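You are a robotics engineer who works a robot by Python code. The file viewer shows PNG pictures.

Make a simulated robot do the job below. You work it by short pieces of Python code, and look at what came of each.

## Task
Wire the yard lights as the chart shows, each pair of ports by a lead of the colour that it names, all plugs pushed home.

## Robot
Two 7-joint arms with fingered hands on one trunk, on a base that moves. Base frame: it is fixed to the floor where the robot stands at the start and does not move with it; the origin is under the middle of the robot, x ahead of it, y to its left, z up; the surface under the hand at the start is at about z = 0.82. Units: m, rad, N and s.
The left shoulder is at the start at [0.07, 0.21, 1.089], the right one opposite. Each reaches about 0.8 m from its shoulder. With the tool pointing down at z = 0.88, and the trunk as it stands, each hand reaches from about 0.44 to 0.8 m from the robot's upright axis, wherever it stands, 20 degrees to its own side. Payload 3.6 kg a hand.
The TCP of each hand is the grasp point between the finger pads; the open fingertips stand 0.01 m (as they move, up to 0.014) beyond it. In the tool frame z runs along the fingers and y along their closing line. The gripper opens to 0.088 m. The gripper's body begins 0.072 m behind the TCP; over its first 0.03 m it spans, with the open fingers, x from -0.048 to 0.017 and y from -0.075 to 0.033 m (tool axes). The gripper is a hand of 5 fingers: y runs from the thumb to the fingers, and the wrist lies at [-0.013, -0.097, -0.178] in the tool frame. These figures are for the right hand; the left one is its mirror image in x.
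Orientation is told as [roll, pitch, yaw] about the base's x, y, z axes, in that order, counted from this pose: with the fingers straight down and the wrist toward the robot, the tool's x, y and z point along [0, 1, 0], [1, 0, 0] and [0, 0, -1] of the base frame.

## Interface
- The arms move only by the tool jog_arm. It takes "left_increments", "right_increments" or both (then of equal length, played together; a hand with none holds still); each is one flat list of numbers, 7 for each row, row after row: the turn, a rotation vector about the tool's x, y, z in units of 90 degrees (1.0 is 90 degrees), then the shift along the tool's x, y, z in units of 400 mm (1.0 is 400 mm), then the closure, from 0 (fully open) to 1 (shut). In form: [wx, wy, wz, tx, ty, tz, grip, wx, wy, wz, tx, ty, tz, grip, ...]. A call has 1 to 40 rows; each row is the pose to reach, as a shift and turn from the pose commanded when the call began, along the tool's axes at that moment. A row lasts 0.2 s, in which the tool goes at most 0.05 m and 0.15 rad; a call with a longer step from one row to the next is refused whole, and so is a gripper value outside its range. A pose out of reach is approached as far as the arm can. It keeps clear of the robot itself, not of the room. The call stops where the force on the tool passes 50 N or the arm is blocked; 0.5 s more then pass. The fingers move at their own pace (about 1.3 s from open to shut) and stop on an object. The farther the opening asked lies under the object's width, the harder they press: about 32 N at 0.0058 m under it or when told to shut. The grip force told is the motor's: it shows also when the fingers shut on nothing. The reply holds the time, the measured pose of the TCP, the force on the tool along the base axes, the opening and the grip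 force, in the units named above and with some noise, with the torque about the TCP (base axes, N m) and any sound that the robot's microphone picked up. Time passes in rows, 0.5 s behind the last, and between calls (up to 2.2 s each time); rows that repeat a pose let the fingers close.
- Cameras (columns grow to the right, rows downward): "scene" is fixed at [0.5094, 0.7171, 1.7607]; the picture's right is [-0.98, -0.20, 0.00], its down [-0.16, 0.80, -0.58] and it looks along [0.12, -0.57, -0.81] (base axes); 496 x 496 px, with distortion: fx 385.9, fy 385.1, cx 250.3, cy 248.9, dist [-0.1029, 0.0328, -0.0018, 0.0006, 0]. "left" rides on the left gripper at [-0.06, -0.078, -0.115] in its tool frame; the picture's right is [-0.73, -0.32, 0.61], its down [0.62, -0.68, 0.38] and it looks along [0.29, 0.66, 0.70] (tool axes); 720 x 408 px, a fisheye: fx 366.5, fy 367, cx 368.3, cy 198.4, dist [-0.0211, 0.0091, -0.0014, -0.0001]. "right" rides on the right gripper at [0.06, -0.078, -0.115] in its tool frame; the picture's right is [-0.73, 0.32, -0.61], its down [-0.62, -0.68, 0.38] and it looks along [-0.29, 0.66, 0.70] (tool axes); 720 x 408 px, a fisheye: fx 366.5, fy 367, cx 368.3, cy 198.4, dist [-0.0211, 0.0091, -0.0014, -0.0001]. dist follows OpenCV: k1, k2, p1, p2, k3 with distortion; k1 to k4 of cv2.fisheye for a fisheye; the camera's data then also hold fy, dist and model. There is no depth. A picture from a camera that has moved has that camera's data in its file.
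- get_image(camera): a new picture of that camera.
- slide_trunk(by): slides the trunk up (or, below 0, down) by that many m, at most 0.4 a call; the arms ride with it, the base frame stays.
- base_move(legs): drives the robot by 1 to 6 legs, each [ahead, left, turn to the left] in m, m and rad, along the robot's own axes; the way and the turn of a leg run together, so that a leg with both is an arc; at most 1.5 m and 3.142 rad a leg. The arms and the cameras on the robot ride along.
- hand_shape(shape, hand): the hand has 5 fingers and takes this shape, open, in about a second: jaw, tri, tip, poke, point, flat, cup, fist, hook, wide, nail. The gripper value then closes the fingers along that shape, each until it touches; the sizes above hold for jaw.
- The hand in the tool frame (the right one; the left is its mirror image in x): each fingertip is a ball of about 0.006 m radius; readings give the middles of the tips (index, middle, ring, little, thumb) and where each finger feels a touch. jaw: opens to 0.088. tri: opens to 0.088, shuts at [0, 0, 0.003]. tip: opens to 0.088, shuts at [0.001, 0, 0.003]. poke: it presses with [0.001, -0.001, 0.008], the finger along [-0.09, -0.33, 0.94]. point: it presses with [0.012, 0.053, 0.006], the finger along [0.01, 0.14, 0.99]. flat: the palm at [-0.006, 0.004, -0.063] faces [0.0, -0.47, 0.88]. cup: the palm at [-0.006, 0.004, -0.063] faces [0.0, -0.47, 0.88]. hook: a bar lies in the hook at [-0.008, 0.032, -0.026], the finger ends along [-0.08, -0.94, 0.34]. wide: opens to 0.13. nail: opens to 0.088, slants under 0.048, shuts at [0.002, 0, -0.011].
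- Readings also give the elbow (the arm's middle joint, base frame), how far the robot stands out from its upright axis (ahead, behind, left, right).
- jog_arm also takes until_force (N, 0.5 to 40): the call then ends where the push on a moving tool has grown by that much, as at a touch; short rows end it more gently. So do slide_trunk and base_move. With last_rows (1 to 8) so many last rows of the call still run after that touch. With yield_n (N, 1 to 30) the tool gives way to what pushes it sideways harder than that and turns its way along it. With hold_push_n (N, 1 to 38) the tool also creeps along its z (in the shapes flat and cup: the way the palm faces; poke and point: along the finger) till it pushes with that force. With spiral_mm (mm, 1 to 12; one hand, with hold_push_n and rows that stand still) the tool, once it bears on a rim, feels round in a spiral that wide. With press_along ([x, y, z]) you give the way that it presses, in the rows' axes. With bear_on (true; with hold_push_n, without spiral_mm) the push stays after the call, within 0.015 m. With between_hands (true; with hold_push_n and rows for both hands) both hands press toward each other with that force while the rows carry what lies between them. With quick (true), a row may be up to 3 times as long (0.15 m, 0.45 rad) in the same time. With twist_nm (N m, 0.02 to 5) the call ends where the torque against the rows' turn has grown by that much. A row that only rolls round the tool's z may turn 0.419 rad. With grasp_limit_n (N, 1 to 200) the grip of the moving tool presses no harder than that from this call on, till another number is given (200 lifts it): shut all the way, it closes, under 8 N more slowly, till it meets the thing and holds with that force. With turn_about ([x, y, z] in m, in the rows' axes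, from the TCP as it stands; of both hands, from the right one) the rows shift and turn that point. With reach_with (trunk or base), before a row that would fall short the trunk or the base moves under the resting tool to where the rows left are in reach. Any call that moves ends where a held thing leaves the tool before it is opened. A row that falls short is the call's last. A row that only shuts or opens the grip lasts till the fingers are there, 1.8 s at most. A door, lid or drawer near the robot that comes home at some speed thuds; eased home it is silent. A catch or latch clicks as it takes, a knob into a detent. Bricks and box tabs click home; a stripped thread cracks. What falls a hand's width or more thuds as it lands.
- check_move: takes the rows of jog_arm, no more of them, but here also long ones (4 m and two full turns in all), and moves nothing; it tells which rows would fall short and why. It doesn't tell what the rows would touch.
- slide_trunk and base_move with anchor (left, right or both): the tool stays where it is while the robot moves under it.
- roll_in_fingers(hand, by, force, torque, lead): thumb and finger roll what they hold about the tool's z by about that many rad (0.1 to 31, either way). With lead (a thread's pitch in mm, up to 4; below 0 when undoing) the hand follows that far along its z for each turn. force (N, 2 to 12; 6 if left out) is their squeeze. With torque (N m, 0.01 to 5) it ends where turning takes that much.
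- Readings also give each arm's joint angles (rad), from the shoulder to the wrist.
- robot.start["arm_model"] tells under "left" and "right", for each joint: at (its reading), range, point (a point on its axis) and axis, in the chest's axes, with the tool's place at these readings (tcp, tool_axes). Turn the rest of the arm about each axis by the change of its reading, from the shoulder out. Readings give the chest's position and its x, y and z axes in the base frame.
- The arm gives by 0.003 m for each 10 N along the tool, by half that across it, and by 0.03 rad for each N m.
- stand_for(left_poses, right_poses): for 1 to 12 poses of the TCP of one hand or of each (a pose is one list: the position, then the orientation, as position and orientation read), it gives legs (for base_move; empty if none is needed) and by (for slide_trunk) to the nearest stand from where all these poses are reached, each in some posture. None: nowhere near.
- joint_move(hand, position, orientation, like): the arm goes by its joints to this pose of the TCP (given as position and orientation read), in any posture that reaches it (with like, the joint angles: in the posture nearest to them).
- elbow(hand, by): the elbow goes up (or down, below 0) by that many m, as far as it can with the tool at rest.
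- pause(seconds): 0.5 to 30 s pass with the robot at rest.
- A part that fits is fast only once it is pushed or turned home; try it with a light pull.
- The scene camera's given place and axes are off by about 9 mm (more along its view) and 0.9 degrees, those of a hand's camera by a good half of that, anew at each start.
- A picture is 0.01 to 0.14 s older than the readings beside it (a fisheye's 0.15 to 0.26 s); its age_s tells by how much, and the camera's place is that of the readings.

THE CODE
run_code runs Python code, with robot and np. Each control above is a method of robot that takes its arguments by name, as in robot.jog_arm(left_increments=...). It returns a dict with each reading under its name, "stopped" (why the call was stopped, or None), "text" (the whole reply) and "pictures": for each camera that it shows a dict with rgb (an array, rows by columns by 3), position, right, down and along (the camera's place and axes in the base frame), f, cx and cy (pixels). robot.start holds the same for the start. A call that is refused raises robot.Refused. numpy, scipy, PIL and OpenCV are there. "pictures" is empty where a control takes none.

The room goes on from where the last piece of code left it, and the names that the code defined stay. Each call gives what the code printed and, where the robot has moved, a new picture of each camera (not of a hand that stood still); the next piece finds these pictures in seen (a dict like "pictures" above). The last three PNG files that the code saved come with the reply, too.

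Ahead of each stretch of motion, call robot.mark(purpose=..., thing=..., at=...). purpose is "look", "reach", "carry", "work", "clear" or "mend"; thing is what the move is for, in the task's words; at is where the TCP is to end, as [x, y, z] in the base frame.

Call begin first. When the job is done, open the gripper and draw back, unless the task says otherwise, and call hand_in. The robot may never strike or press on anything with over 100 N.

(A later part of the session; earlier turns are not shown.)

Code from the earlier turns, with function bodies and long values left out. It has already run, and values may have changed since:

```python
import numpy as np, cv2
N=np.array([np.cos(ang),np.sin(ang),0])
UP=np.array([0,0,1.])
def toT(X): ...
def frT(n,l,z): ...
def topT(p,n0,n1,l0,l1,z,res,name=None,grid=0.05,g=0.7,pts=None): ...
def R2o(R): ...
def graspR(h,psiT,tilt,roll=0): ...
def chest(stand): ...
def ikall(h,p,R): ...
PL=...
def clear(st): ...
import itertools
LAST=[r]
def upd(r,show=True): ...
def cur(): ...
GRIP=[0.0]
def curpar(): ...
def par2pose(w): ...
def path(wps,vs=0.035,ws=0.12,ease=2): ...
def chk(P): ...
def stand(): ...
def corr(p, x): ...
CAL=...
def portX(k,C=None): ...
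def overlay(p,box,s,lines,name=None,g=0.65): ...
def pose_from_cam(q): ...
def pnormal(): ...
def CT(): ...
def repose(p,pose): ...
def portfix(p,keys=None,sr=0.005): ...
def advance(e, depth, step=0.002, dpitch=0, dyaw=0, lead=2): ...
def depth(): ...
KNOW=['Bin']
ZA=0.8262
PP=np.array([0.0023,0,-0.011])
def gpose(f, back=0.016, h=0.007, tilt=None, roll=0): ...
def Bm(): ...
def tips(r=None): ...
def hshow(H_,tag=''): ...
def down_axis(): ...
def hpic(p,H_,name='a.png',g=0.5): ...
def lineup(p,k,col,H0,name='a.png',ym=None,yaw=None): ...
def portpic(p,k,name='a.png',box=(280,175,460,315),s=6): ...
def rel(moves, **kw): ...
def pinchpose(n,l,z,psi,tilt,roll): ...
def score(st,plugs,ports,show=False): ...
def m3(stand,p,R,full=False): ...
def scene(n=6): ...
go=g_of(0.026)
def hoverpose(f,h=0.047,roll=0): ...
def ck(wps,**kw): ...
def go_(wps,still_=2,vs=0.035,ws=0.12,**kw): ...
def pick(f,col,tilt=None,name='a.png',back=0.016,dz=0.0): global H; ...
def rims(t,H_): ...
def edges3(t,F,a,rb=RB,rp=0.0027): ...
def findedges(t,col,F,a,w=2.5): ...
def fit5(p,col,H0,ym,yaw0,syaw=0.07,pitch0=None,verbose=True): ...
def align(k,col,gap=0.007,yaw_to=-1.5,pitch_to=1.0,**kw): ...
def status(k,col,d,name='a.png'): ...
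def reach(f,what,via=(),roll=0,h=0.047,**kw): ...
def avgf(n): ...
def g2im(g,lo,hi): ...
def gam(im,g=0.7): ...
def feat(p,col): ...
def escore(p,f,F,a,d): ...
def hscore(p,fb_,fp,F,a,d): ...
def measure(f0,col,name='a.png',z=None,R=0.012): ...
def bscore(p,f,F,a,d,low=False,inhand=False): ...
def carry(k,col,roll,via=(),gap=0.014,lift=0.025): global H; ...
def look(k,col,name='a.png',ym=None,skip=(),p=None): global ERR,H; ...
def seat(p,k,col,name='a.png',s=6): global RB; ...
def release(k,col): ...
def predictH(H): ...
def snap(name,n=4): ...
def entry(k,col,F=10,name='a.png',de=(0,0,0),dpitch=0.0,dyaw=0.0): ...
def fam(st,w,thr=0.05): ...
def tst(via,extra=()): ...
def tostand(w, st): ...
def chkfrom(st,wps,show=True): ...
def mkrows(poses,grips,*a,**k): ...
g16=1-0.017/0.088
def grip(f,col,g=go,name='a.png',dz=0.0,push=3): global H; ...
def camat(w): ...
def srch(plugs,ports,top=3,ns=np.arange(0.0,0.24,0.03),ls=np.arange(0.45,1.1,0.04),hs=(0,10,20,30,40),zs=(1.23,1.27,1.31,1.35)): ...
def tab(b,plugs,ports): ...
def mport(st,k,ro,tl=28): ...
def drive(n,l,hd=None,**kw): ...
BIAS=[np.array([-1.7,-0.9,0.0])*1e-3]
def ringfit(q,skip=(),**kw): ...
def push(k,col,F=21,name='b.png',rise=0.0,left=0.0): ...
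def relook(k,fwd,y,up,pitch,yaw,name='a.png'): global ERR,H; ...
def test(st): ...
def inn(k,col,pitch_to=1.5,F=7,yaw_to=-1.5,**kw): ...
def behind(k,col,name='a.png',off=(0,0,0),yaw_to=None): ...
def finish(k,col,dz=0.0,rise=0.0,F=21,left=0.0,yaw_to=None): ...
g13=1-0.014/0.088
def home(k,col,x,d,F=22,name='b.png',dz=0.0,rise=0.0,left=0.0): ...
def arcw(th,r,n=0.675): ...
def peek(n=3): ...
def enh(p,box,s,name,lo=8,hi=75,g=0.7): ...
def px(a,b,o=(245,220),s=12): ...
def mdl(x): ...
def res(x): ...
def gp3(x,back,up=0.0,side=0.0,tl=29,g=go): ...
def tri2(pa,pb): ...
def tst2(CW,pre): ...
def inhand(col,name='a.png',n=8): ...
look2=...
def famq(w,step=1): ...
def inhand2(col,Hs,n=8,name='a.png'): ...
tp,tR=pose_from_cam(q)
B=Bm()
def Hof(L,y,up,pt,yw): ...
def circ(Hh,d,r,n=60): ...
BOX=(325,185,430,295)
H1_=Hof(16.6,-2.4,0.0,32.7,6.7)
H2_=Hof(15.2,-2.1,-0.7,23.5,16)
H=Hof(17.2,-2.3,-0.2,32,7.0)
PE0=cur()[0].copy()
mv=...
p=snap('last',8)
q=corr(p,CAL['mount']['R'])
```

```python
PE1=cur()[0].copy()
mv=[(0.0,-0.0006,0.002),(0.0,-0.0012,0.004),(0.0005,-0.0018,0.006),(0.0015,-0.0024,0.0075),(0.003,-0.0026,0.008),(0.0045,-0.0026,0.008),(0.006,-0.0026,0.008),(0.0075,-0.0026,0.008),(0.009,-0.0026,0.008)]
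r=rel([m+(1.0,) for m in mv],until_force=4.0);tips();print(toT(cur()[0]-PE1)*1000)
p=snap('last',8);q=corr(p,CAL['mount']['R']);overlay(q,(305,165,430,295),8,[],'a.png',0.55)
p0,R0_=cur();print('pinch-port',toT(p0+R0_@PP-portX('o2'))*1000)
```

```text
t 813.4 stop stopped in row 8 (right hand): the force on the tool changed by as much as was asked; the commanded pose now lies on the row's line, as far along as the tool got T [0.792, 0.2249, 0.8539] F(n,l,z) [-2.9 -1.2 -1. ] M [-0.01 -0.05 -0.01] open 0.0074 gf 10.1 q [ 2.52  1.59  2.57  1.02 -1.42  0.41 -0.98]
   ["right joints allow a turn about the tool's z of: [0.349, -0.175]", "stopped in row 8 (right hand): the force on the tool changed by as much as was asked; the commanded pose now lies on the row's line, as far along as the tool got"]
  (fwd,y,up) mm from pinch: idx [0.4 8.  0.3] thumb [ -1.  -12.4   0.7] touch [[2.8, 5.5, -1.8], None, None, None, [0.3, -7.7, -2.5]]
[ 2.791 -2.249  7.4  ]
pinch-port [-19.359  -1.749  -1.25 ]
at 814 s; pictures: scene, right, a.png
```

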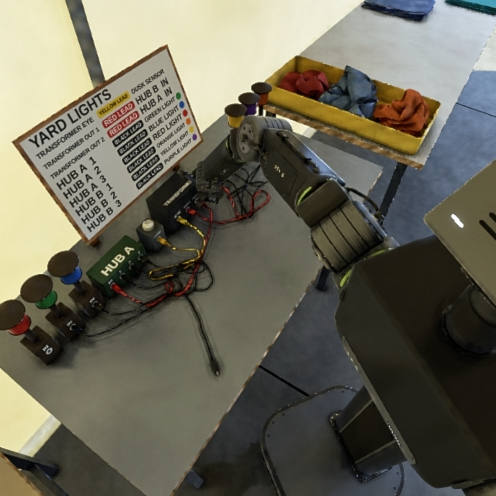

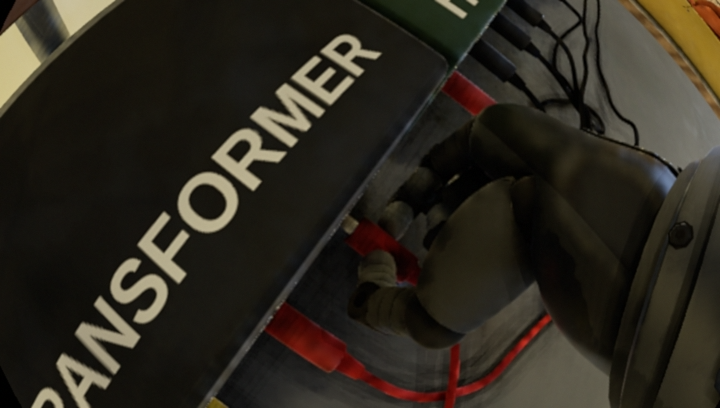

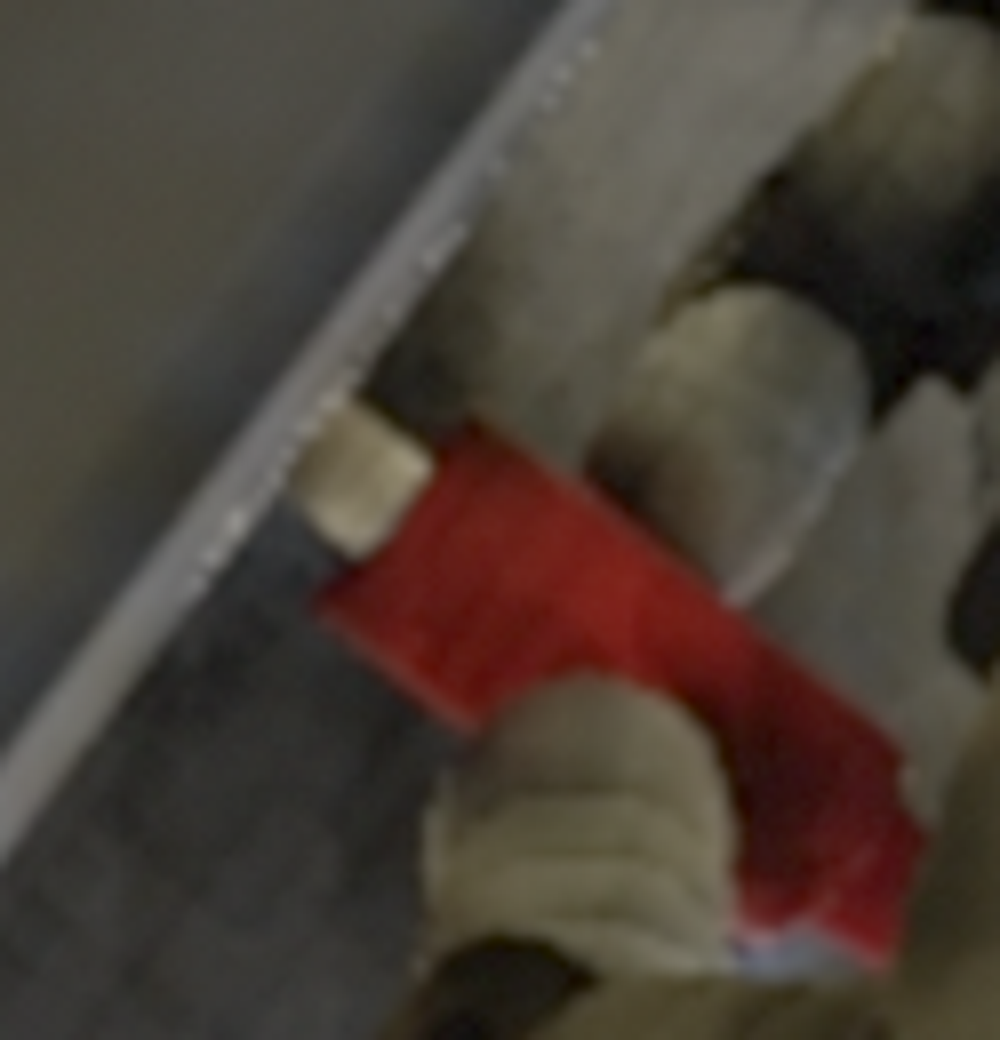

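```python
p0,R0_=cur();nn=pnormal();ll=np.cross(UP,nn);X=portX('o2');G0=p0+R0_@PP
def bposes(ps,tl,ro,off=(-0.0405,-0.0022,-0.0003)):
    G1=X+off[0]*nn+off[1]*ll+off[2]*UP;c=curpar();out=[]
    for u in (0,0,0.25,0.55,0.85,1,1,1):
        R=graspR('right',c[3]+(ps-c[3])*u,c[4]+(tl-c[4])*u,c[5]+(ro-c[5])*u);G=G0-0.001*nn*(1-u)+(G1-G0)*u;out.append((G-R@PP,R))
    return out
for o in [(8,25,18),(2,25,18),(-3,25,18),(2,22,18),(8,17.5,18),(14,25,18)]:
    ps_=bposes(*o);ex=[(ps_[-1][0]+nn*d+UP*d*0.15,ps_[-1][1]) for d in (0.008,0.016,0.022)]+[(ps_[-1][0]-nn*0.01+UP*0.033,ps_[-1][1])]
    print(o,robot.check_move(right_increments=mkrows(ps_+ex,[g13]*12))['text'].split('\n')[0][:200])
```

```text
(8, 25, 18) every row is in reach
(2, 25, 18) every row is in reach
(-3, 25, 18) every row is in reach
(2, 22, 18) every row is in reach
(8, 17.5, 18) every row is in reach
(14, 25, 18) every row is in reach
at 814 s; pictures: scene
```

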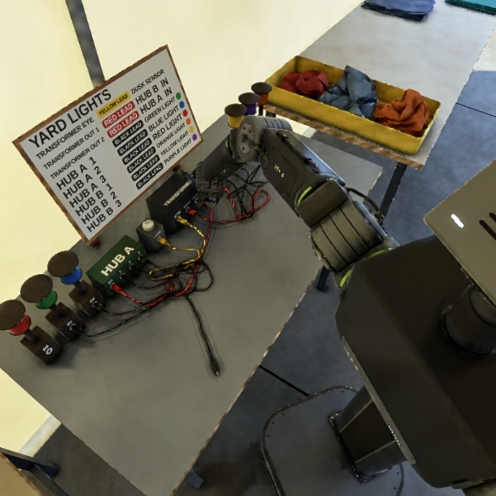

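```python
qn=np.array(LAST[0]['right_joint angles'])
def nearq(p,R):
    c,C=chest(stand());Q,mg,E=ikall('right',C.T@(p-c),C.T@R);Q=Q.reshape(-1,7);mg=mg.reshape(-1,7)
    d=np.linalg.norm(Q-qn,axis=1)+10*np.clip(-mg.min(1)-0.05,0,None);i=np.nanargmin(d);return Q[i].round(2),round(d[i],2)
print(qn,nearq(p0,R0_))
for o in [(8,25,18),(2,25,18),(-3,25,18),(2,22,18),(8,17.5,18),(14,25,18),(5,25,8),(5,25,25)]:
    print(o,nearq(*bposes(*o)[-1]))
```

```text
[ 2.515  1.588  2.566  1.025 -1.415  0.408 -0.984] (array([ 2.31,  1.6 ,  2.79,  1.02, -1.45,  0.43, -0.97]), np.float64(2.06))
(8, 25, 18) (array([ 2.52,  1.49,  2.35,  1.23, -2.09,  0.21, -0.05]), np.float64(1.21))
(2, 25, 18) (array([ 2.41,  1.48,  2.47,  1.23, -1.96,  0.28, -0.08]), np.float64(1.09))
(-3, 25, 18) (array([ 2.62,  1.51,  2.33,  1.23, -1.89,  0.37, -0.13]), np.float64(1.04))
(2, 22, 18) (array([ 2.35,  1.48,  2.54,  1.2 , -1.7 ,  0.28, -0.36]), np.float64(0.75))
(8, 17.5, 18) (array([ 2.3 ,  1.48,  2.57,  1.15, -1.36,  0.26, -0.84]), np.float64(0.35))
(14, 25, 18) (array([ 2.61,  1.49,  2.24,  1.22, -2.27,  0.15,  0.04]), np.float64(1.42))
(5, 25, 8) (array([ 2.4 ,  1.51,  2.57,  1.28, -2.23,  0.51,  0.02]), np.float64(1.33))
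(5, 25, 25) (array([ 2.56,  1.49,  2.28,  1.18, -1.32,  0.1 , -0.72]), np.float64(0.54))
at 814 s; pictures: none, as the robot has not moved
```

```python
ps_=bposes(1,22,17)
upd(robot.jog_arm(right_increments=mkrows(ps_,[g16]*len(ps_))));GRIP[0]=g16;tips()
BIAS[0]=np.array([0.0012,0.0006,0.0])
x,d=seat(snap('last',6),'o2','red','a.png')
```

```text
t 815.3 stop None T [0.7726, 0.2234, 0.8571] F(n,l,z) [-0.2 -0.1  0.3] M [ 0.02 -0.02 -0.02] open 0.0176 gf 0.0 q [ 2.51  1.5   2.42  1.2  -1.74  0.33 -0.36]
   ["right joints allow a turn about the tool's z of: [0.873, 0.0]"]
  (fwd,y,up) mm from pinch: idx [ 0.6 15.1 -0.8] thumb [  0.  -15.4  -0.2] touch None
  ringfit shift (n,l,z) mm [-1.4 -0.5 -0.1] {'o2': 0.8}
  seat o2 gap 5.7 mm, off 1.3 mm, angle -6.4 deg, score 0.43
  pinch - port (n,l,z) mm [-40.2  -2.9   1.8]
at 815 s; pictures: scene, right, a.png
```

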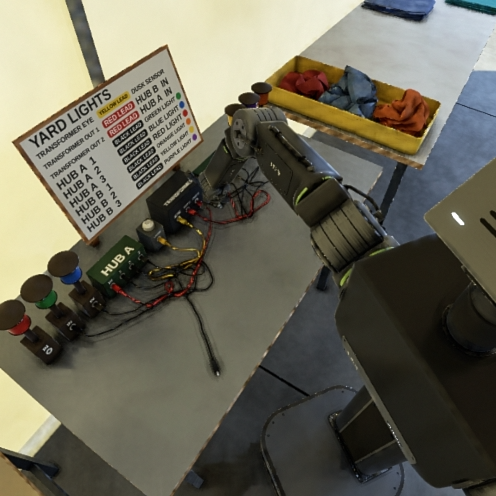

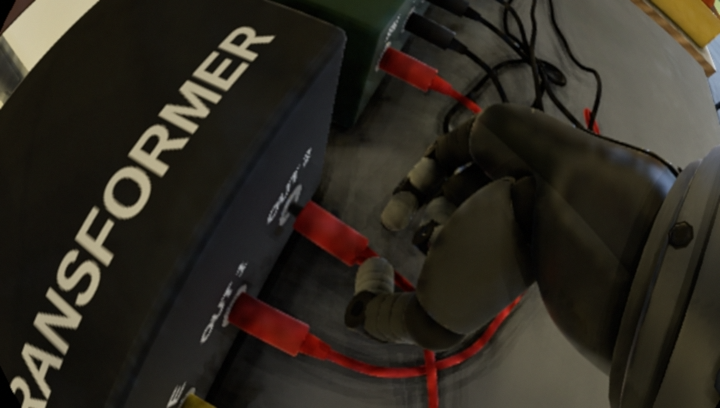

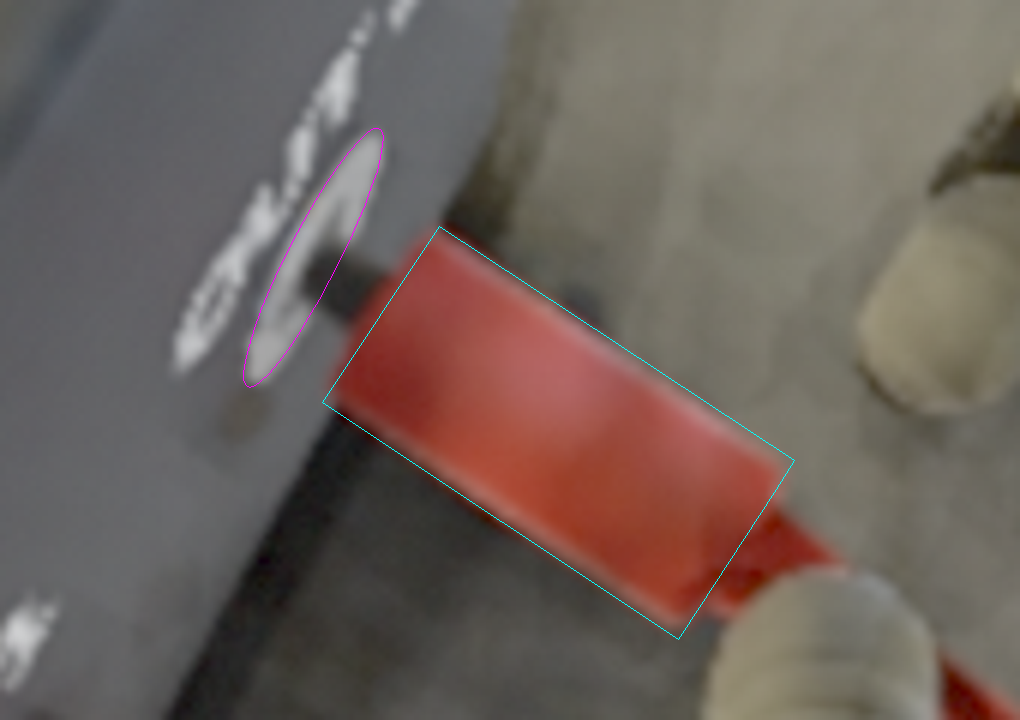

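```python
robot.mark(purpose='work',thing='red lead plug, push home in OUT 2',at=(cur()[0]+0.006*N).tolist())
m=(-0.0003,0.0045,-0.0037)
r=rel([m+(g16,)]*3+[m+(1.0,)]*3,grasp_limit_n=11);tips()
x,d=seat(snap('last',6),'o2','red','a.png')
```

```text
t 818.3 stop None T [0.7715, 0.2275, 0.8531] F(n,l,z) [-1.2 -0.2  0.9] M [-0.03  0.01  0.01] open 0.0 gf 4.7 q [ 2.52  1.51  2.44  1.2  -1.77  0.35 -0.35]
   ["right joints allow a turn about the tool's z of: [0.873, 0.0]"]
  (fwd,y,up) mm from pinch: idx [ 0.8  3.6 -0.6] thumb [ -0.7 -10.9   0.9] touch [[3.3, 0.6, -1.7], None, None, None, [-0.4, -5.6, -0.9]]
  ringfit shift (n,l,z) mm [-1.5 -1.4  0.1] {'o2': 0.81}
  seat o2 gap 5.8 mm, off 1.0 mm, angle -6.3 deg, score 0.38
  pinch - port (n,l,z) mm [-41.4   0.3  -2. ]
at 818 s; pictures: scene, right, a.png
```

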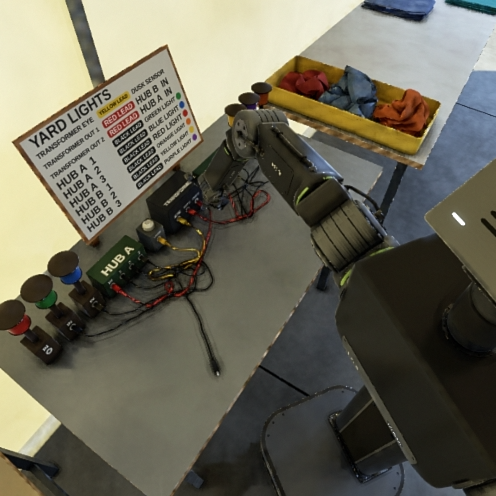

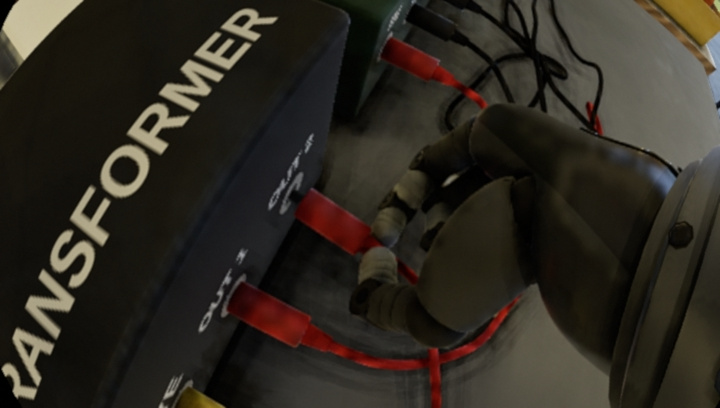

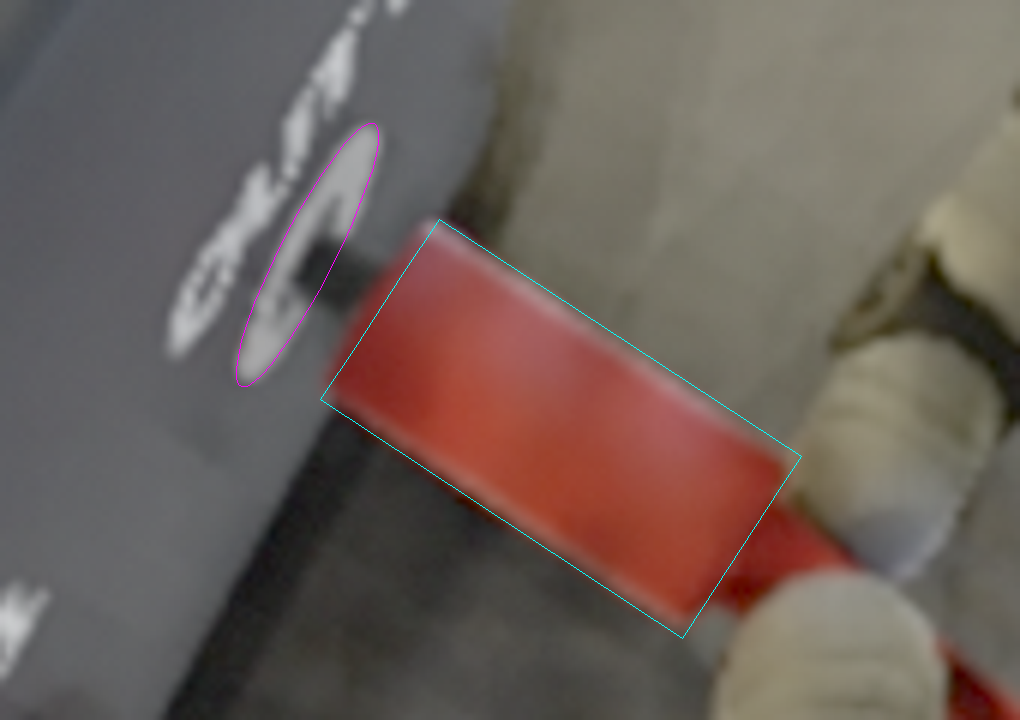

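```python
m=(0.0003,-0.0036,0.003)
r=rel([(0,-0.002,0.0016,1.0)]+[m+(1.0,)]*3);tips()
x,d=seat(snap('last',6),'o2','red','a.png')
```

```text
t 819.7 stop None T [0.771, 0.224, 0.8549] F(n,l,z) [-0.2  0.9 -1.1] M [ 0.01 -0.01 -0.04] open 0.0 gf 5.0 q [ 2.51  1.5   2.42  1.2  -1.74  0.34 -0.36]
   ["right joints allow a turn about the tool's z of: [0.873, 0.0]"]
  (fwd,y,up) mm from pinch: idx [ 1.3  4.3 -1.6] thumb [ -1.2 -10.6   0.1] touch [[5.1, -0.5, -3.0], None, None, None, [1.0, -8.1, -3.1]]
  ringfit shift (n,l,z) mm [-0.1 -1.2  0.1] {'o2': 0.82}
  seat o2 gap 5.5 mm, off 0.2 mm, angle -2.5 deg, score 0.44
  pinch - port (n,l,z) mm [-40.5  -3.1  -0.2]
at 820 s; pictures: scene, right, a.png
```

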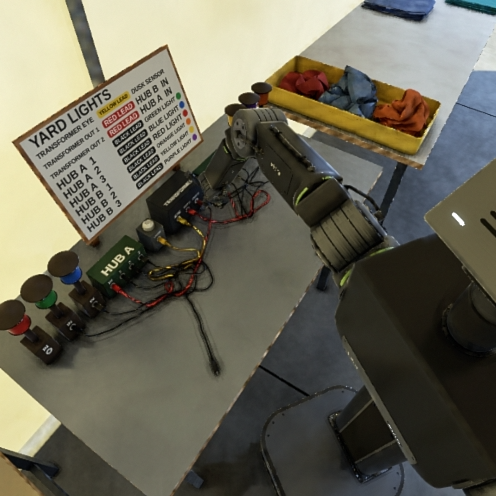

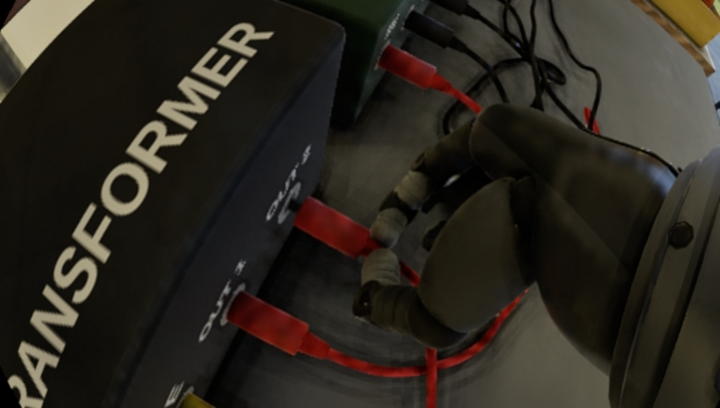

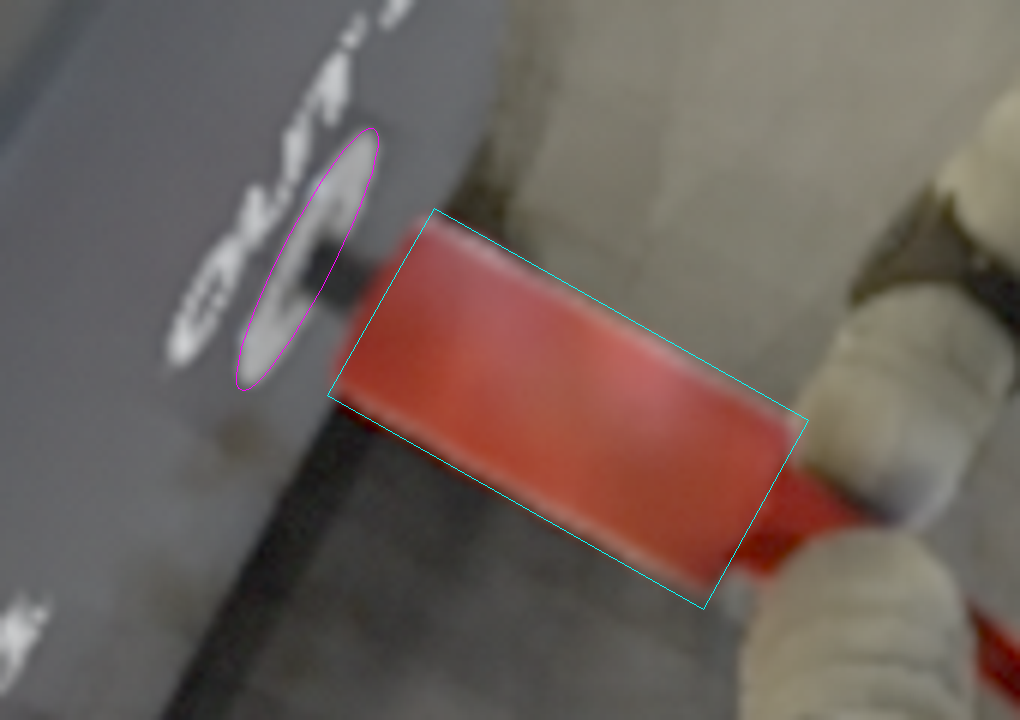

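```python
ok=push('o2','red',F=23,rise=0.0005,left=-0.0001)
if ok: release('o2','red')
```

```text
t 821.9 stop stopped in row 8 (right hand): the force on the tool changed by as much as was asked; the commanded pose now lies on the row's line, as far along as the tool got T [0.779, 0.2218, 0.8542] F(n,l,z) [-8.2  0.9 -0.1] M [-0.01 -0.   -0.04] open 0.0 gf 11.2 q [ 2.54  1.54  2.46  1.14 -1.67  0.38 -0.49]
   ["right joints allow a turn about the tool's z of: [0.698, 0.0]", 'heard: snap', "stopped in row 8 (right hand): the force on the tool changed by as much as was asked; the commanded pose now lies on the row's line, as far along as the tool got"]
  (fwd,y,up) mm from pinch: idx [ 2.1  3.9 -0.5] thumb [-2.2 -9.8 -1.8] touch [[5.6, 1.6, -3.7], None, None, None, [2.8, -6.4, -3.3]]
  snap heard: True
t 823.2 stop None T [0.7752, 0.2226, 0.8551] F(n,l,z) [1.7 0.9 0.4] M [-0.02  0.02  0.01] open 0.0 gf 8.2 q [ 2.52  1.52  2.44  1.18 -1.7   0.36 -0.43]
   ["right joints allow a turn about the tool's z of: [0.698, 0.0]"]
  ringfit shift (n,l,z) mm [-2.1 -0.9 -0.1] {'o2': 0.51}
  seat o2 gap 0.6 mm, off 0.1 mm, angle -1.0 deg, score 0.34
  pinch - port (n,l,z) mm [-38.1  -4.   -0.2]
t 825.0 stop None T [0.7631, 0.2205, 0.8886] F(n,l,z) [-0.4 -0.3  0.8] M [-0.01 -0.   -0.01] open 0.0255 gf 0.1 q [ 2.54  1.34  2.24  1.34 -1.7   0.23 -0.25]
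   ["right joints allow a turn about the tool's z of: [0.0, 0.0]"]
at 825 s; pictures: scene, right, c.png
```

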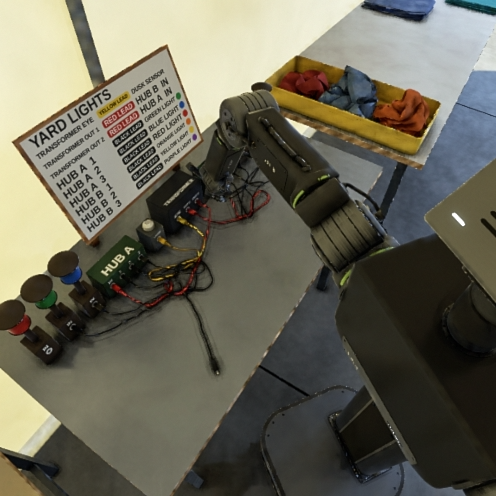

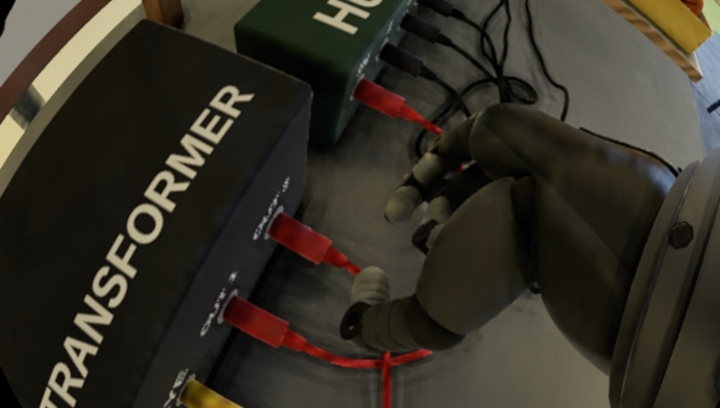

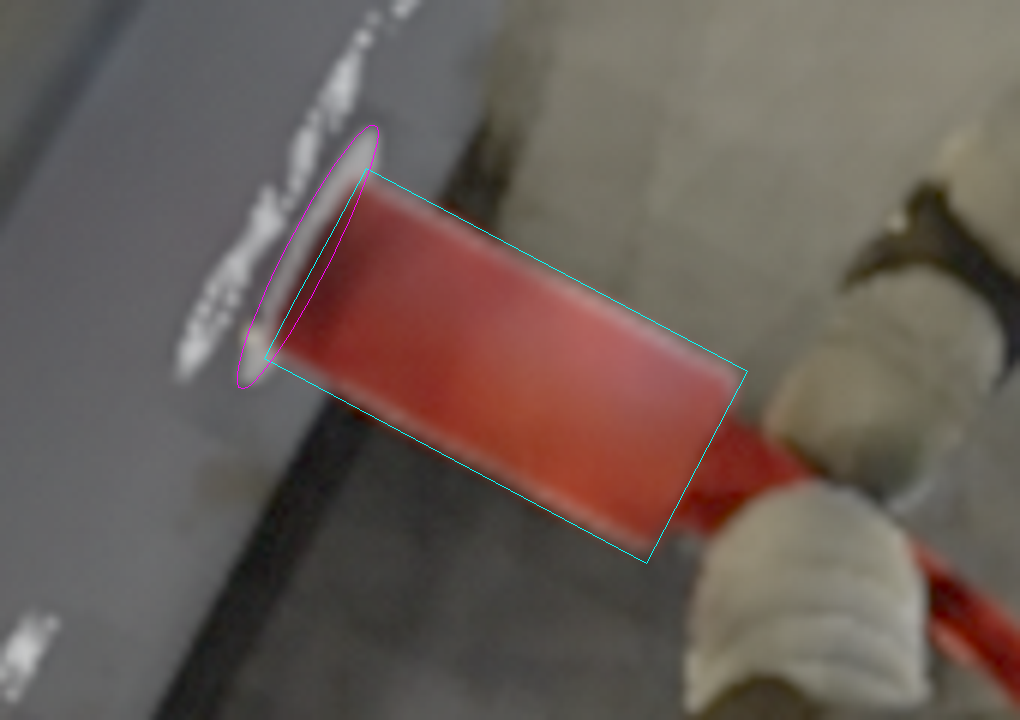

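```python
sc=scene(16)
topT(sc,0.38,0.87,0.18,0.9,ZA-0.002,0.0006,'b.png',g=0.6)
PL['K3b']=(0.445,0.628,150)
for st in [(0.066,0.528,54.7,1.294),(0.066,0.528,54.7,1.35),(0.072,0.89,53,1.30),(0.072,0.89,53,1.35),(0.072,0.85,53,1.35),(0.072,0.85,60,1.35),(0.072,0.92,53,1.35),(0.072,0.89,62,1.35)]:
    score(st,['K3b'],{'red':-3},True)
```

```text
(0.066, 0.528, 54.7, 1.294) clear 0.207 {'K3b': 0.38, 'red': -1.0}
(0.066, 0.528, 54.7, 1.35) clear 0.207 {'K3b': 0.58, 'red': -1.0}
(0.072, 0.89, 53, 1.3) clear 0.064 {'K3b': 0.13, 'red': 0.04}
(0.072, 0.89, 53, 1.35) clear 0.064 {'K3b': 0.29, 'red': 0.22}
(0.072, 0.85, 53, 1.35) clear 0.049 {'K3b': 0.38, 'red': 0.19}
(0.072, 0.85, 60, 1.35) clear 0.067 {'K3b': 0.26, 'red': 0.3}
(0.072, 0.92, 53, 1.35) clear 0.080 {'K3b': 0.23, 'red': 0.31}
(0.072, 0.89, 62, 1.35) clear 0.092 {'K3b': 0.14, 'red': 0.49}
at 825 s; pictures: b.png
```

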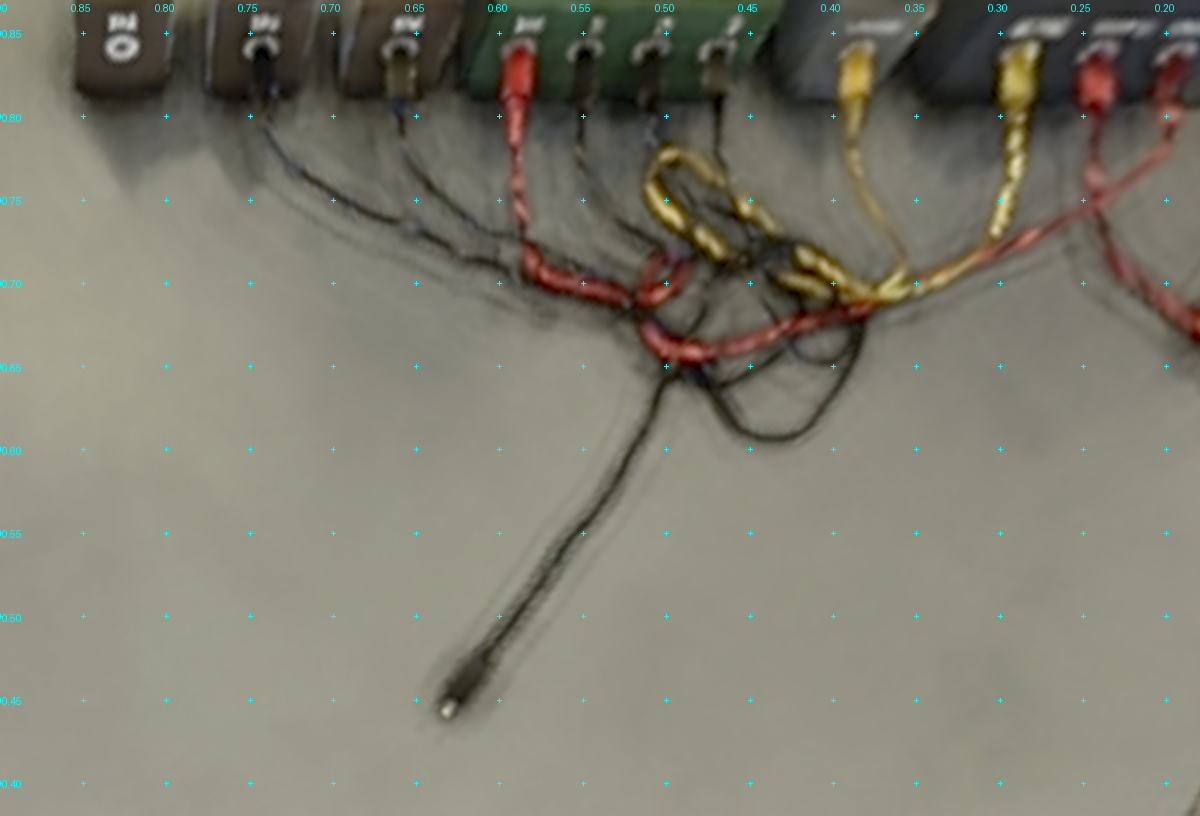

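```python
S4=(0.072,0.87,57,1.35);TILT=29
f0=np.array([0.449,0.628,147.])
PL['K3b']=tuple(f0);score(S4,['K3b'],{'red':-3},True)
hp_=hoverpose(f0);print(hp_,m3(S4,*par2pose(hp_),full=True),m3(S4,*par2pose(gpose(f0,h=0.006,back=0.017)),full=True))
ret=np.r_[0.63,0.25,0.93,30,26,5,go]
print(ck([ret]) is not None)
W=[ret]+[tostand(w,S4) for w in (np.r_[0.57,0.60,0.95,90,28,0,go],hp_,gpose(f0,h=0.006,back=0.017))]
for i in range(2,5):
    P=path(W[:i],vs=0.05,ws=0.15);print(i,chk(P)['text'].split('\n')[0][:250])
```

```text
(0.072, 0.87, 57, 1.35) clear 0.067 {'K3b': 0.25, 'red': 0.26}
[  0.485   0.595   0.856 147.     29.      0.      0.705] (np.float64(0.22535633258488863), array([-0.916,  1.267, -0.905,  1.087, -2.316, -1.188, -2.36 ])) (np.float64(0.3343755676467217), array([-0.805,  1.163, -0.916,  1.07 , -2.382, -1.079, -2.379]))
True
2 every row is in reach
3 every row is in reach
4 every row is in reach
at 825 s; pictures: scene
```

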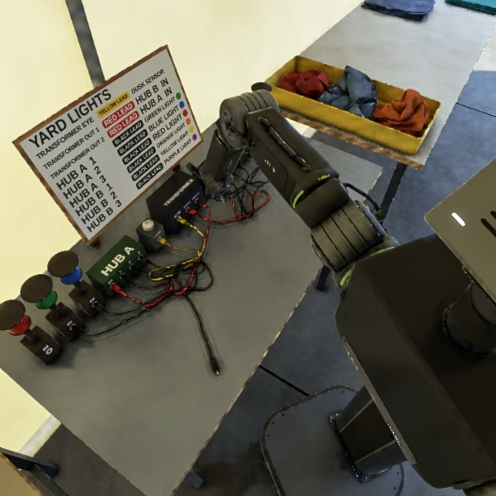

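```python
tail=[np.r_[0.50,0.66,0.86,135,29,0,go],np.r_[0.62,0.88,0.875,95,29,0,go],np.r_[0.70,0.85,0.875,30,28,0,go],np.r_[0.775,0.826,0.856,-4,25,-3,go],np.r_[0.80,0.826,0.856,-4,25,-3,go]]
for i in range(1,6):
    P=path(W+[tostand(w,S4) for w in tail[:i]],vs=0.09,ws=0.3);print(i,len(P),chk(P)['text'].split('\n')[0][:300])
```

```text
1 13 every row is in reach
2 15 right hand would fall short: row 15 (row 15: joint 1, 7 at its end (1 is at the shoulder); short by 0.019 m and 0.052 rad; another posture of the arm reaches the last pose; with reach_with the robot looks for a place from which the rows are in reach)
3 19 right hand would fall short: row 14, 15, 16, 17, 18, 19 (row 14: joint 1, 7 at its end (1 is at the shoulder); short by 0.012 m and 0.035 rad; another posture of the arm reaches the last pose; with reach_with the robot looks for a place from which the rows are in reach)
4 21 right hand would fall short: row 14, 15, 16, 17, 18, 19, 20, 21 (row 14: joint 1, 7 at its end (1 is at the shoulder); short by 0.012 m and 0.035 rad; another posture of the arm reaches the last pose; with reach_with the robot looks for a place from which the rows are in reach)
5 22 right hand would fall short: row 15, 16, 17, 18, 19, 20, 21, 22 (row 15: joint 1, 7 at its end (1 is at the shoulder); short by 0.023 m and 0.14 rad; another posture of the arm reaches the last pose; with reach_with the robot looks for a place from which the rows are in reach)
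at 825 s; pictures: scene
```

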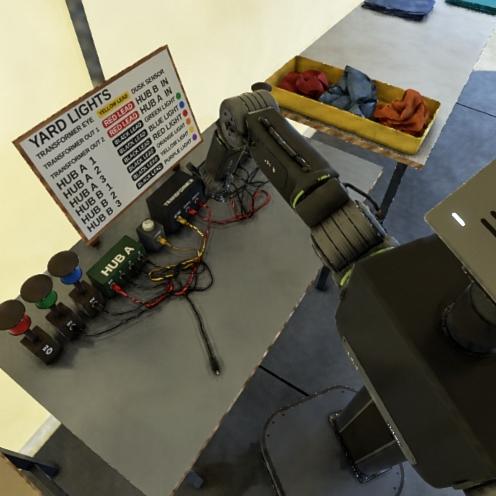

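```python
def famq2(st,w,step=3,bs=(2,3),mm=0.05):
    c,C=chest(st);p,R=par2pose(w);r=ikall('right',C.T@(p-c),C.T@R)
    if r is None: print('none');return
    Q,mg,E=r
    for b in bs:
        for i in range(0,Q.shape[1],step):
            if mg[b,i].min()>mm: print(' ',b,i,Q[b,i].round(2),'m %.2f'%mg[b,i].min(),toT(c+C@E[i]).round(2))
for st in [S4,(0.072,0.83,57,1.33)]:
  for ps in (147,137):
    print(st,ps);famq2(st,gpose(np.r_[f0[:2],ps],h=0.006,back=0.017),bs=(3,))
print('red');famq2(S4,np.r_[0.80,0.826,0.856,-4,25,-3,go],bs=(3,))
```

```text
(0.072, 0.87, 57, 1.35) 147
  3 15 [-0.17  1.2  -1.93  1.07 -1.91 -1.29 -2.53] m 0.12 [0.5  0.63 1.22]
  3 18 [-0.46  1.21 -1.48  1.07 -2.1  -1.19 -2.48] m 0.22 [0.49 0.61 1.23]
  3 21 [-0.73  1.18 -1.05  1.07 -2.31 -1.11 -2.41] m 0.31 [0.47 0.59 1.24]
  3 24 [-0.92  1.11 -0.69  1.07 -2.53 -1.03 -2.31] m 0.23 [0.45 0.58 1.24]
  3 27 [-1.04  1.03 -0.41  1.07 -2.77 -0.98 -2.2 ] m 0.09 [0.43 0.56 1.24]
  3 36 [-1.09  0.72  0.18  1.07  2.75 -0.99 -1.81] m 0.06 [0.36 0.54 1.22]
  3 39 [-1.05  0.62  0.34  1.07  2.51 -1.04 -1.7 ] m 0.10 [0.33 0.54 1.21]
  3 42 [-1.    0.52  0.5   1.07  2.29 -1.11 -1.61] m 0.15 [0.31 0.55 1.19]
  3 45 [-0.94  0.44  0.65  1.07  2.08 -1.2  -1.54] m 0.21 [0.3  0.56 1.17]
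  3 48 [-0.87  0.36  0.8   1.07  1.89 -1.3  -1.49] m 0.11 [0.28 0.58 1.15]
(0.072, 0.87, 57, 1.35) 137
  3 15 [-0.21  1.19 -1.92  1.12 -1.76 -1.32 -2.51] m 0.09 [0.49 0.63 1.21]
  3 18 [-0.51  1.2  -1.47  1.12 -1.94 -1.21 -2.48] m 0.20 [0.48 0.61 1.23]
  3 21 [-0.78  1.17 -1.04  1.12 -2.14 -1.11 -2.42] m 0.30 [0.46 0.59 1.24]
  3 24 [-0.97  1.1  -0.68  1.12 -2.36 -1.02 -2.34] m 0.18 [0.44 0.57 1.24]
  3 27 [-1.08  1.   -0.41  1.12 -2.59 -0.95 -2.23] m 0.07 [0.42 0.56 1.24]
  3 42 [-1.05  0.48  0.49  1.12  2.41 -1.   -1.57] m 0.10 [0.3  0.55 1.2 ]
  3 45 [-0.99  0.39  0.64  1.12  2.19 -1.09 -1.48] m 0.16 [0.28 0.56 1.18]
  3 48 [-0.91  0.31  0.8   1.12  1.99 -1.19 -1.42] m 0.23 [0.26 0.57 1.16]
  3 51 [-0.83  0.24  0.95  1.12  1.8  -1.3  -1.38] m 0.12 [0.26 0.59 1.14]
(0.072, 0.83, 57, 1.33) 147
  3 15 [ 0.01  1.33 -2.02  1.33 -1.91 -1.18 -2.62] m 0.23 [0.52 0.6  1.23]
  3 18 [-0.53  1.34 -1.32  1.33 -2.1  -1.06 -2.56] m 0.35 [0.51 0.58 1.24]
  3 21 [-0.95  1.28 -0.75  1.33 -2.31 -0.95 -2.47] m 0.20 [0.49 0.55 1.25]
  3 42 [-1.06  0.45  0.58  1.33  2.14 -1.04 -1.41] m 0.09 [0.29 0.5  1.18]
  3 45 [-0.97  0.35  0.72  1.33  1.95 -1.15 -1.35] m 0.18 [0.27 0.52 1.15]
  3 48 [-0.88  0.26  0.86  1.33  1.77 -1.28 -1.31] m 0.13 [0.25 0.54 1.13]
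(0.072, 0.83, 57, 1.33) 137
  3 12 [ 0.29  1.23 -2.48  1.37 -1.59 -1.36 -2.63] m 0.05 [0.53 0.63 1.21]
  3 15 [-0.06  1.31 -1.98  1.37 -1.75 -1.22 -2.62] m 0.19 [0.52 0.6  1.23]
  3 18 [-0.58  1.32 -1.31  1.37 -1.93 -1.09 -2.58] m 0.32 [0.5  0.57 1.24]
  3 21 [-0.99  1.26 -0.76  1.37 -2.12 -0.97 -2.51] m 0.17 [0.48 0.55 1.25]
  3 45 [-1.02  0.3   0.7   1.37  2.03 -1.03 -1.29] m 0.13 [0.25 0.52 1.16]
  3 48 [-0.93  0.21  0.85  1.37  1.85 -1.15 -1.24] m 0.22 [0.23 0.54 1.14]
  3 51 [-0.83  0.13  0.99  1.37  1.68 -1.28 -1.21] m 0.13 [0.23 0.56 1.11]
red
  3 54 [ 0.4   0.31  0.68  0.85 -0.86 -1.31  2.24] m 0.10 [0.45 0.86 1.1 ]
  3 57 [ 0.47  0.25  0.86  0.85 -1.04 -1.24  2.19] m 0.17 [0.45 0.88 1.1 ]
  3 60 [ 0.54  0.2   1.03  0.85 -1.21 -1.16  2.15] m 0.25 [0.45 0.9  1.1 ]
  3 63 [ 0.61  0.16  1.21  0.85 -1.39 -1.08  2.12] m 0.34 [0.45 0.92 1.11]
  3 66 [ 0.7   0.14  1.39  0.85 -1.58 -0.99  2.11] m 0.43 [0.45 0.94 1.12]
  3 69 [ 0.78  0.13  1.57  0.85 -1.77 -0.9   2.12] m 0.51 [0.46 0.95 1.14]
  3 72 [ 0.87  0.14  1.75  0.85 -1.99 -0.82  2.16] m 0.54 [0.47 0.96 1.15]
  3 75 [ 0.95  0.16  1.93  0.85 -2.22 -0.74  2.22] m 0.57 [0.48 0.97 1.17]
  3 78 [ 1.03  0.2   2.11  0.85 -2.48 -0.68  2.32] m 0.38 [0.49 0.97 1.18]
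  3 81 [ 1.1   0.25  2.28  0.85 -2.78 -0.63  2.45] m 0.09 [0.5  0.97 1.2 ]
at 825 s; pictures: none, as the robot has not moved
```

```python
for pre in [np.r_[0.50,0.60,0.93,132,29,0,go],np.r_[0.52,0.62,0.93,125,29,0,go],np.r_[0.53,0.64,0.93,115,29,0,go]]:
    print(pre);famq2(S4,pre,step=2,bs=(3,))
print('hover');famq2(S4,hoverpose(np.r_[f0[:2],140.]),step=2,bs=(3,))
print(R2o(graspR('right',0,30,0)) if 'R2o' in globals() else None)
```

```text
[  0.5     0.6     0.93  132.     29.      0.      0.705]
  3 48 [-1.04  0.25  1.11  1.44  1.9  -1.32 -1.06] m 0.10 [0.24 0.55 1.19]
[  0.52    0.62    0.93  125.     29.      0.      0.705]
  3 46 [-1.09  0.27  1.02  1.52  1.96 -1.12 -0.95] m 0.06 [0.24 0.55 1.2 ]
  3 48 [-1.01  0.22  1.11  1.52  1.85 -1.22 -0.91] m 0.15 [0.23 0.56 1.18]
  3 50 [-0.92  0.18  1.19  1.52  1.75 -1.31 -0.89] m 0.10 [0.23 0.57 1.16]
[  0.53    0.64    0.93  115.     29.      0.      0.705]
  3 46 [-1.08  0.2   1.01  1.64  1.89 -0.97 -0.76] m 0.07 [0.22 0.55 1.2 ]
  3 48 [-1.    0.15  1.09  1.64  1.78 -1.07 -0.72] m 0.16 [0.21 0.57 1.18]
  3 50 [-0.9   0.11  1.18  1.64  1.68 -1.17 -0.71] m 0.24 [0.21 0.59 1.15]
  3 52 [-0.81  0.07  1.27  1.64  1.59 -1.27 -0.7 ] m 0.14 [0.21 0.61 1.13]
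hover
  3 16 [-0.49  1.3  -1.59  1.12 -1.95 -1.32 -2.44] m 0.09 [0.5  0.61 1.25]
  3 18 [-0.75  1.29 -1.22  1.12 -2.07 -1.26 -2.41] m 0.16 [0.49 0.6  1.26]
  3 20 [-0.96  1.25 -0.9   1.12 -2.2  -1.19 -2.37] m 0.19 [0.48 0.58 1.27]
  3 44 [-1.07  0.46  0.71  1.12  2.22 -1.19 -1.47] m 0.09 [0.29 0.54 1.2 ]
  3 46 [-1.01  0.41  0.81  1.12  2.09 -1.25 -1.42] m 0.14 [0.28 0.55 1.19]
  3 48 [-0.95  0.36  0.91  1.12  1.96 -1.32 -1.39] m 0.10 [0.28 0.56 1.17]
[ 0.524  0.    -1.937]
at 825 s; pictures: none, as the robot has not moved
```

```python
def mb(st,w,cond):
    c,C=chest(st);p,R=par2pose(w);r=ikall('right',C.T@(p-c),C.T@R)
    if r is None: return -1
    Q,mg,E=r;Q=Q[3];m=mg[3].copy();m[:,3]=np.minimum(m[:,3],Q[:,3]-0.4);m=m.min(1);m=np.where(cond(Q),m,-1);return float(np.nanmax(m))
ca=lambda Q:(Q[:,4]>0.8)&(Q[:,2]>0.2)&(Q[:,1]>0.0)
cr=lambda Q:(Q[:,2]>0.5)&(Q[:,2]<1.5)&(Q[:,1]>0.0)
fq=np.r_[f0[:2],143.];res=[]
for st in itertools.product((0.03,0.06,0.08,0.10),(0.80,0.84,0.88,0.92),(45,52,59,66),(1.33,1.355,1.38)):
    if clear(st)<0.05: continue
    o=[mb(st,hoverpose(fq),ca),mb(st,gpose(fq,h=0.006,back=0.017),ca),mb(st,np.r_[0.80,0.826,0.856,-4,24,-3,go],cr),mb(st,np.r_[0.765,0.826,0.856,-4,26,-3,go],cr)]
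    res.append((min(o),st,np.round(o,2),round(clear(st),3)))
res.sort(key=lambda r:-r[0])
for r_ in res[:8]: print(r_)
```

```text
(0.19583323843939482, (0.08, 0.92, 45, 1.355), array([0.2 , 0.27, 0.35, 0.25]), np.float64(0.05))
(0.19179302075962168, (0.08, 0.8, 66, 1.38), array([0.19, 0.26, 0.24, 0.43]), np.float64(0.061))
(0.1895141017600872, (0.06, 0.88, 45, 1.33), array([0.2 , 0.27, 0.2 , 0.19]), np.float64(0.054))
(0.1892862315708359, (0.08, 0.84, 59, 1.38), array([0.19, 0.27, 0.24, 0.42]), np.float64(0.053))
(0.1865623990881986, (0.06, 0.88, 52, 1.355), array([0.19, 0.26, 0.2 , 0.42]), np.float64(0.068))
(0.17812522777115047, (0.06, 0.84, 52, 1.33), array([0.18, 0.25, 0.26, 0.23]), np.float64(0.057))
(0.17776843066702308, (0.08, 0.92, 52, 1.38), array([0.18, 0.22, 0.31, 0.42]), np.float64(0.07))
(0.17130313586548906, (0.1, 0.92, 52, 1.38), array([0.17, 0.25, 0.48, 0.32]), np.float64(0.054))
at 825 s; pictures: none, as the robot has not moved
```

```python
S5=(0.068,0.88,52,1.352)
robot.mark(purpose='reach',thing='black lead plug from HUB A 3 (for the red light)',at=frT(*gpose(f0)[:3]).tolist())
go_([np.r_[0.70,0.225,0.915,8,24,14,go],np.r_[0.58,0.25,0.925,30,26,5,go]],still_=0)
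r=upd(robot.slide_trunk(by=S5[3]-stand()[3]))
pre=np.r_[0.53,0.645,0.935,115,29,0,go];w=tostand(pre,S5);print(w)
p_,R_=par2pose(w)
try:
    r=upd(robot.joint_move(hand='right',position=p_.tolist(),orientation=[float(v) for v in R2o(R_)],like=[-0.9,0.13,1.18,1.6,1.7,-1.17,-0.72]))
    print(curpar())
except robot.Refused as e: print('refused',e)
```

```text
t 829.3 stop None T [0.5811, 0.2515, 0.9233] F(n,l,z) [0.  0.4 0.1] M [-0.02 -0.02  0.  ] open 0.0255 gf 0.1 q [ 2.35  1.18  2.    2.15 -0.33 -1.05 -1.96]
   ["right joints allow a turn about the tool's z of: [3.142, -0.698]"]
t 830.6 stop None T [0.5812, 0.2501, 0.9786] F(n,l,z) [-0.4  0.1 -0.4] M [ 0.04 -0.01 -0.02] open 0.0255 gf 0.0 q [ 2.36  1.18  1.99  2.15 -0.33 -1.05 -1.96]
[  0.539   0.314   0.933 117.69   29.      0.      0.705]
t 836.7 stop None T [0.5387, 0.3144, 0.9338] F(n,l,z) [-0.7  0.6  0.4] M [-0.01 -0.    0.02] open 0.0255 gf 0.1 q [-0.87  0.19  1.12  1.67  1.64 -1.17 -0.65]
[  0.539   0.314   0.934 117.646  28.992   0.      0.705]
at 837 s; pictures: scene, right, left
```

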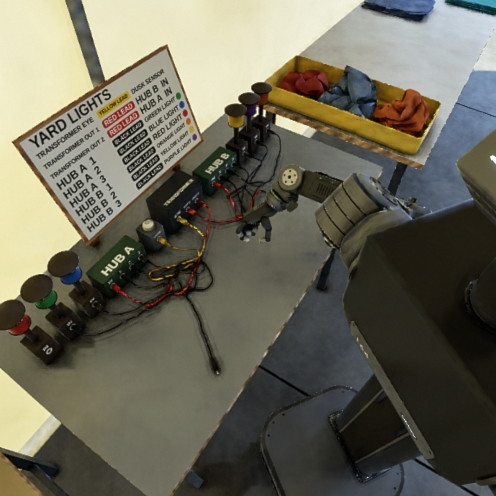

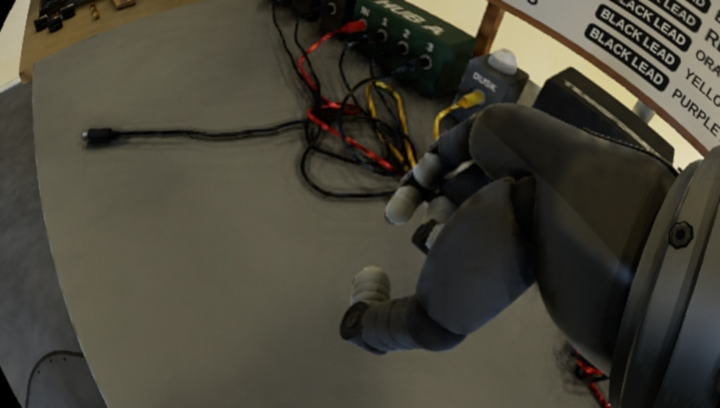

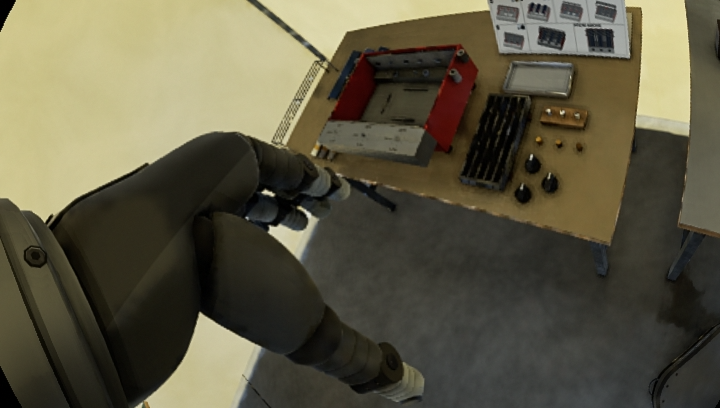

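```python
p=snap('last',24)
enh(p,(265,10,455,210),5.3,'a.png',lo=0,hi=90,g=0.6)
topT(corr(p,CAL['mount']['R']),0.56,0.84,0.32,0.68,0.826,0.00033,'b.png',g=0.5)
```

```text
at 837 s; pictures: a.png, b.png
```

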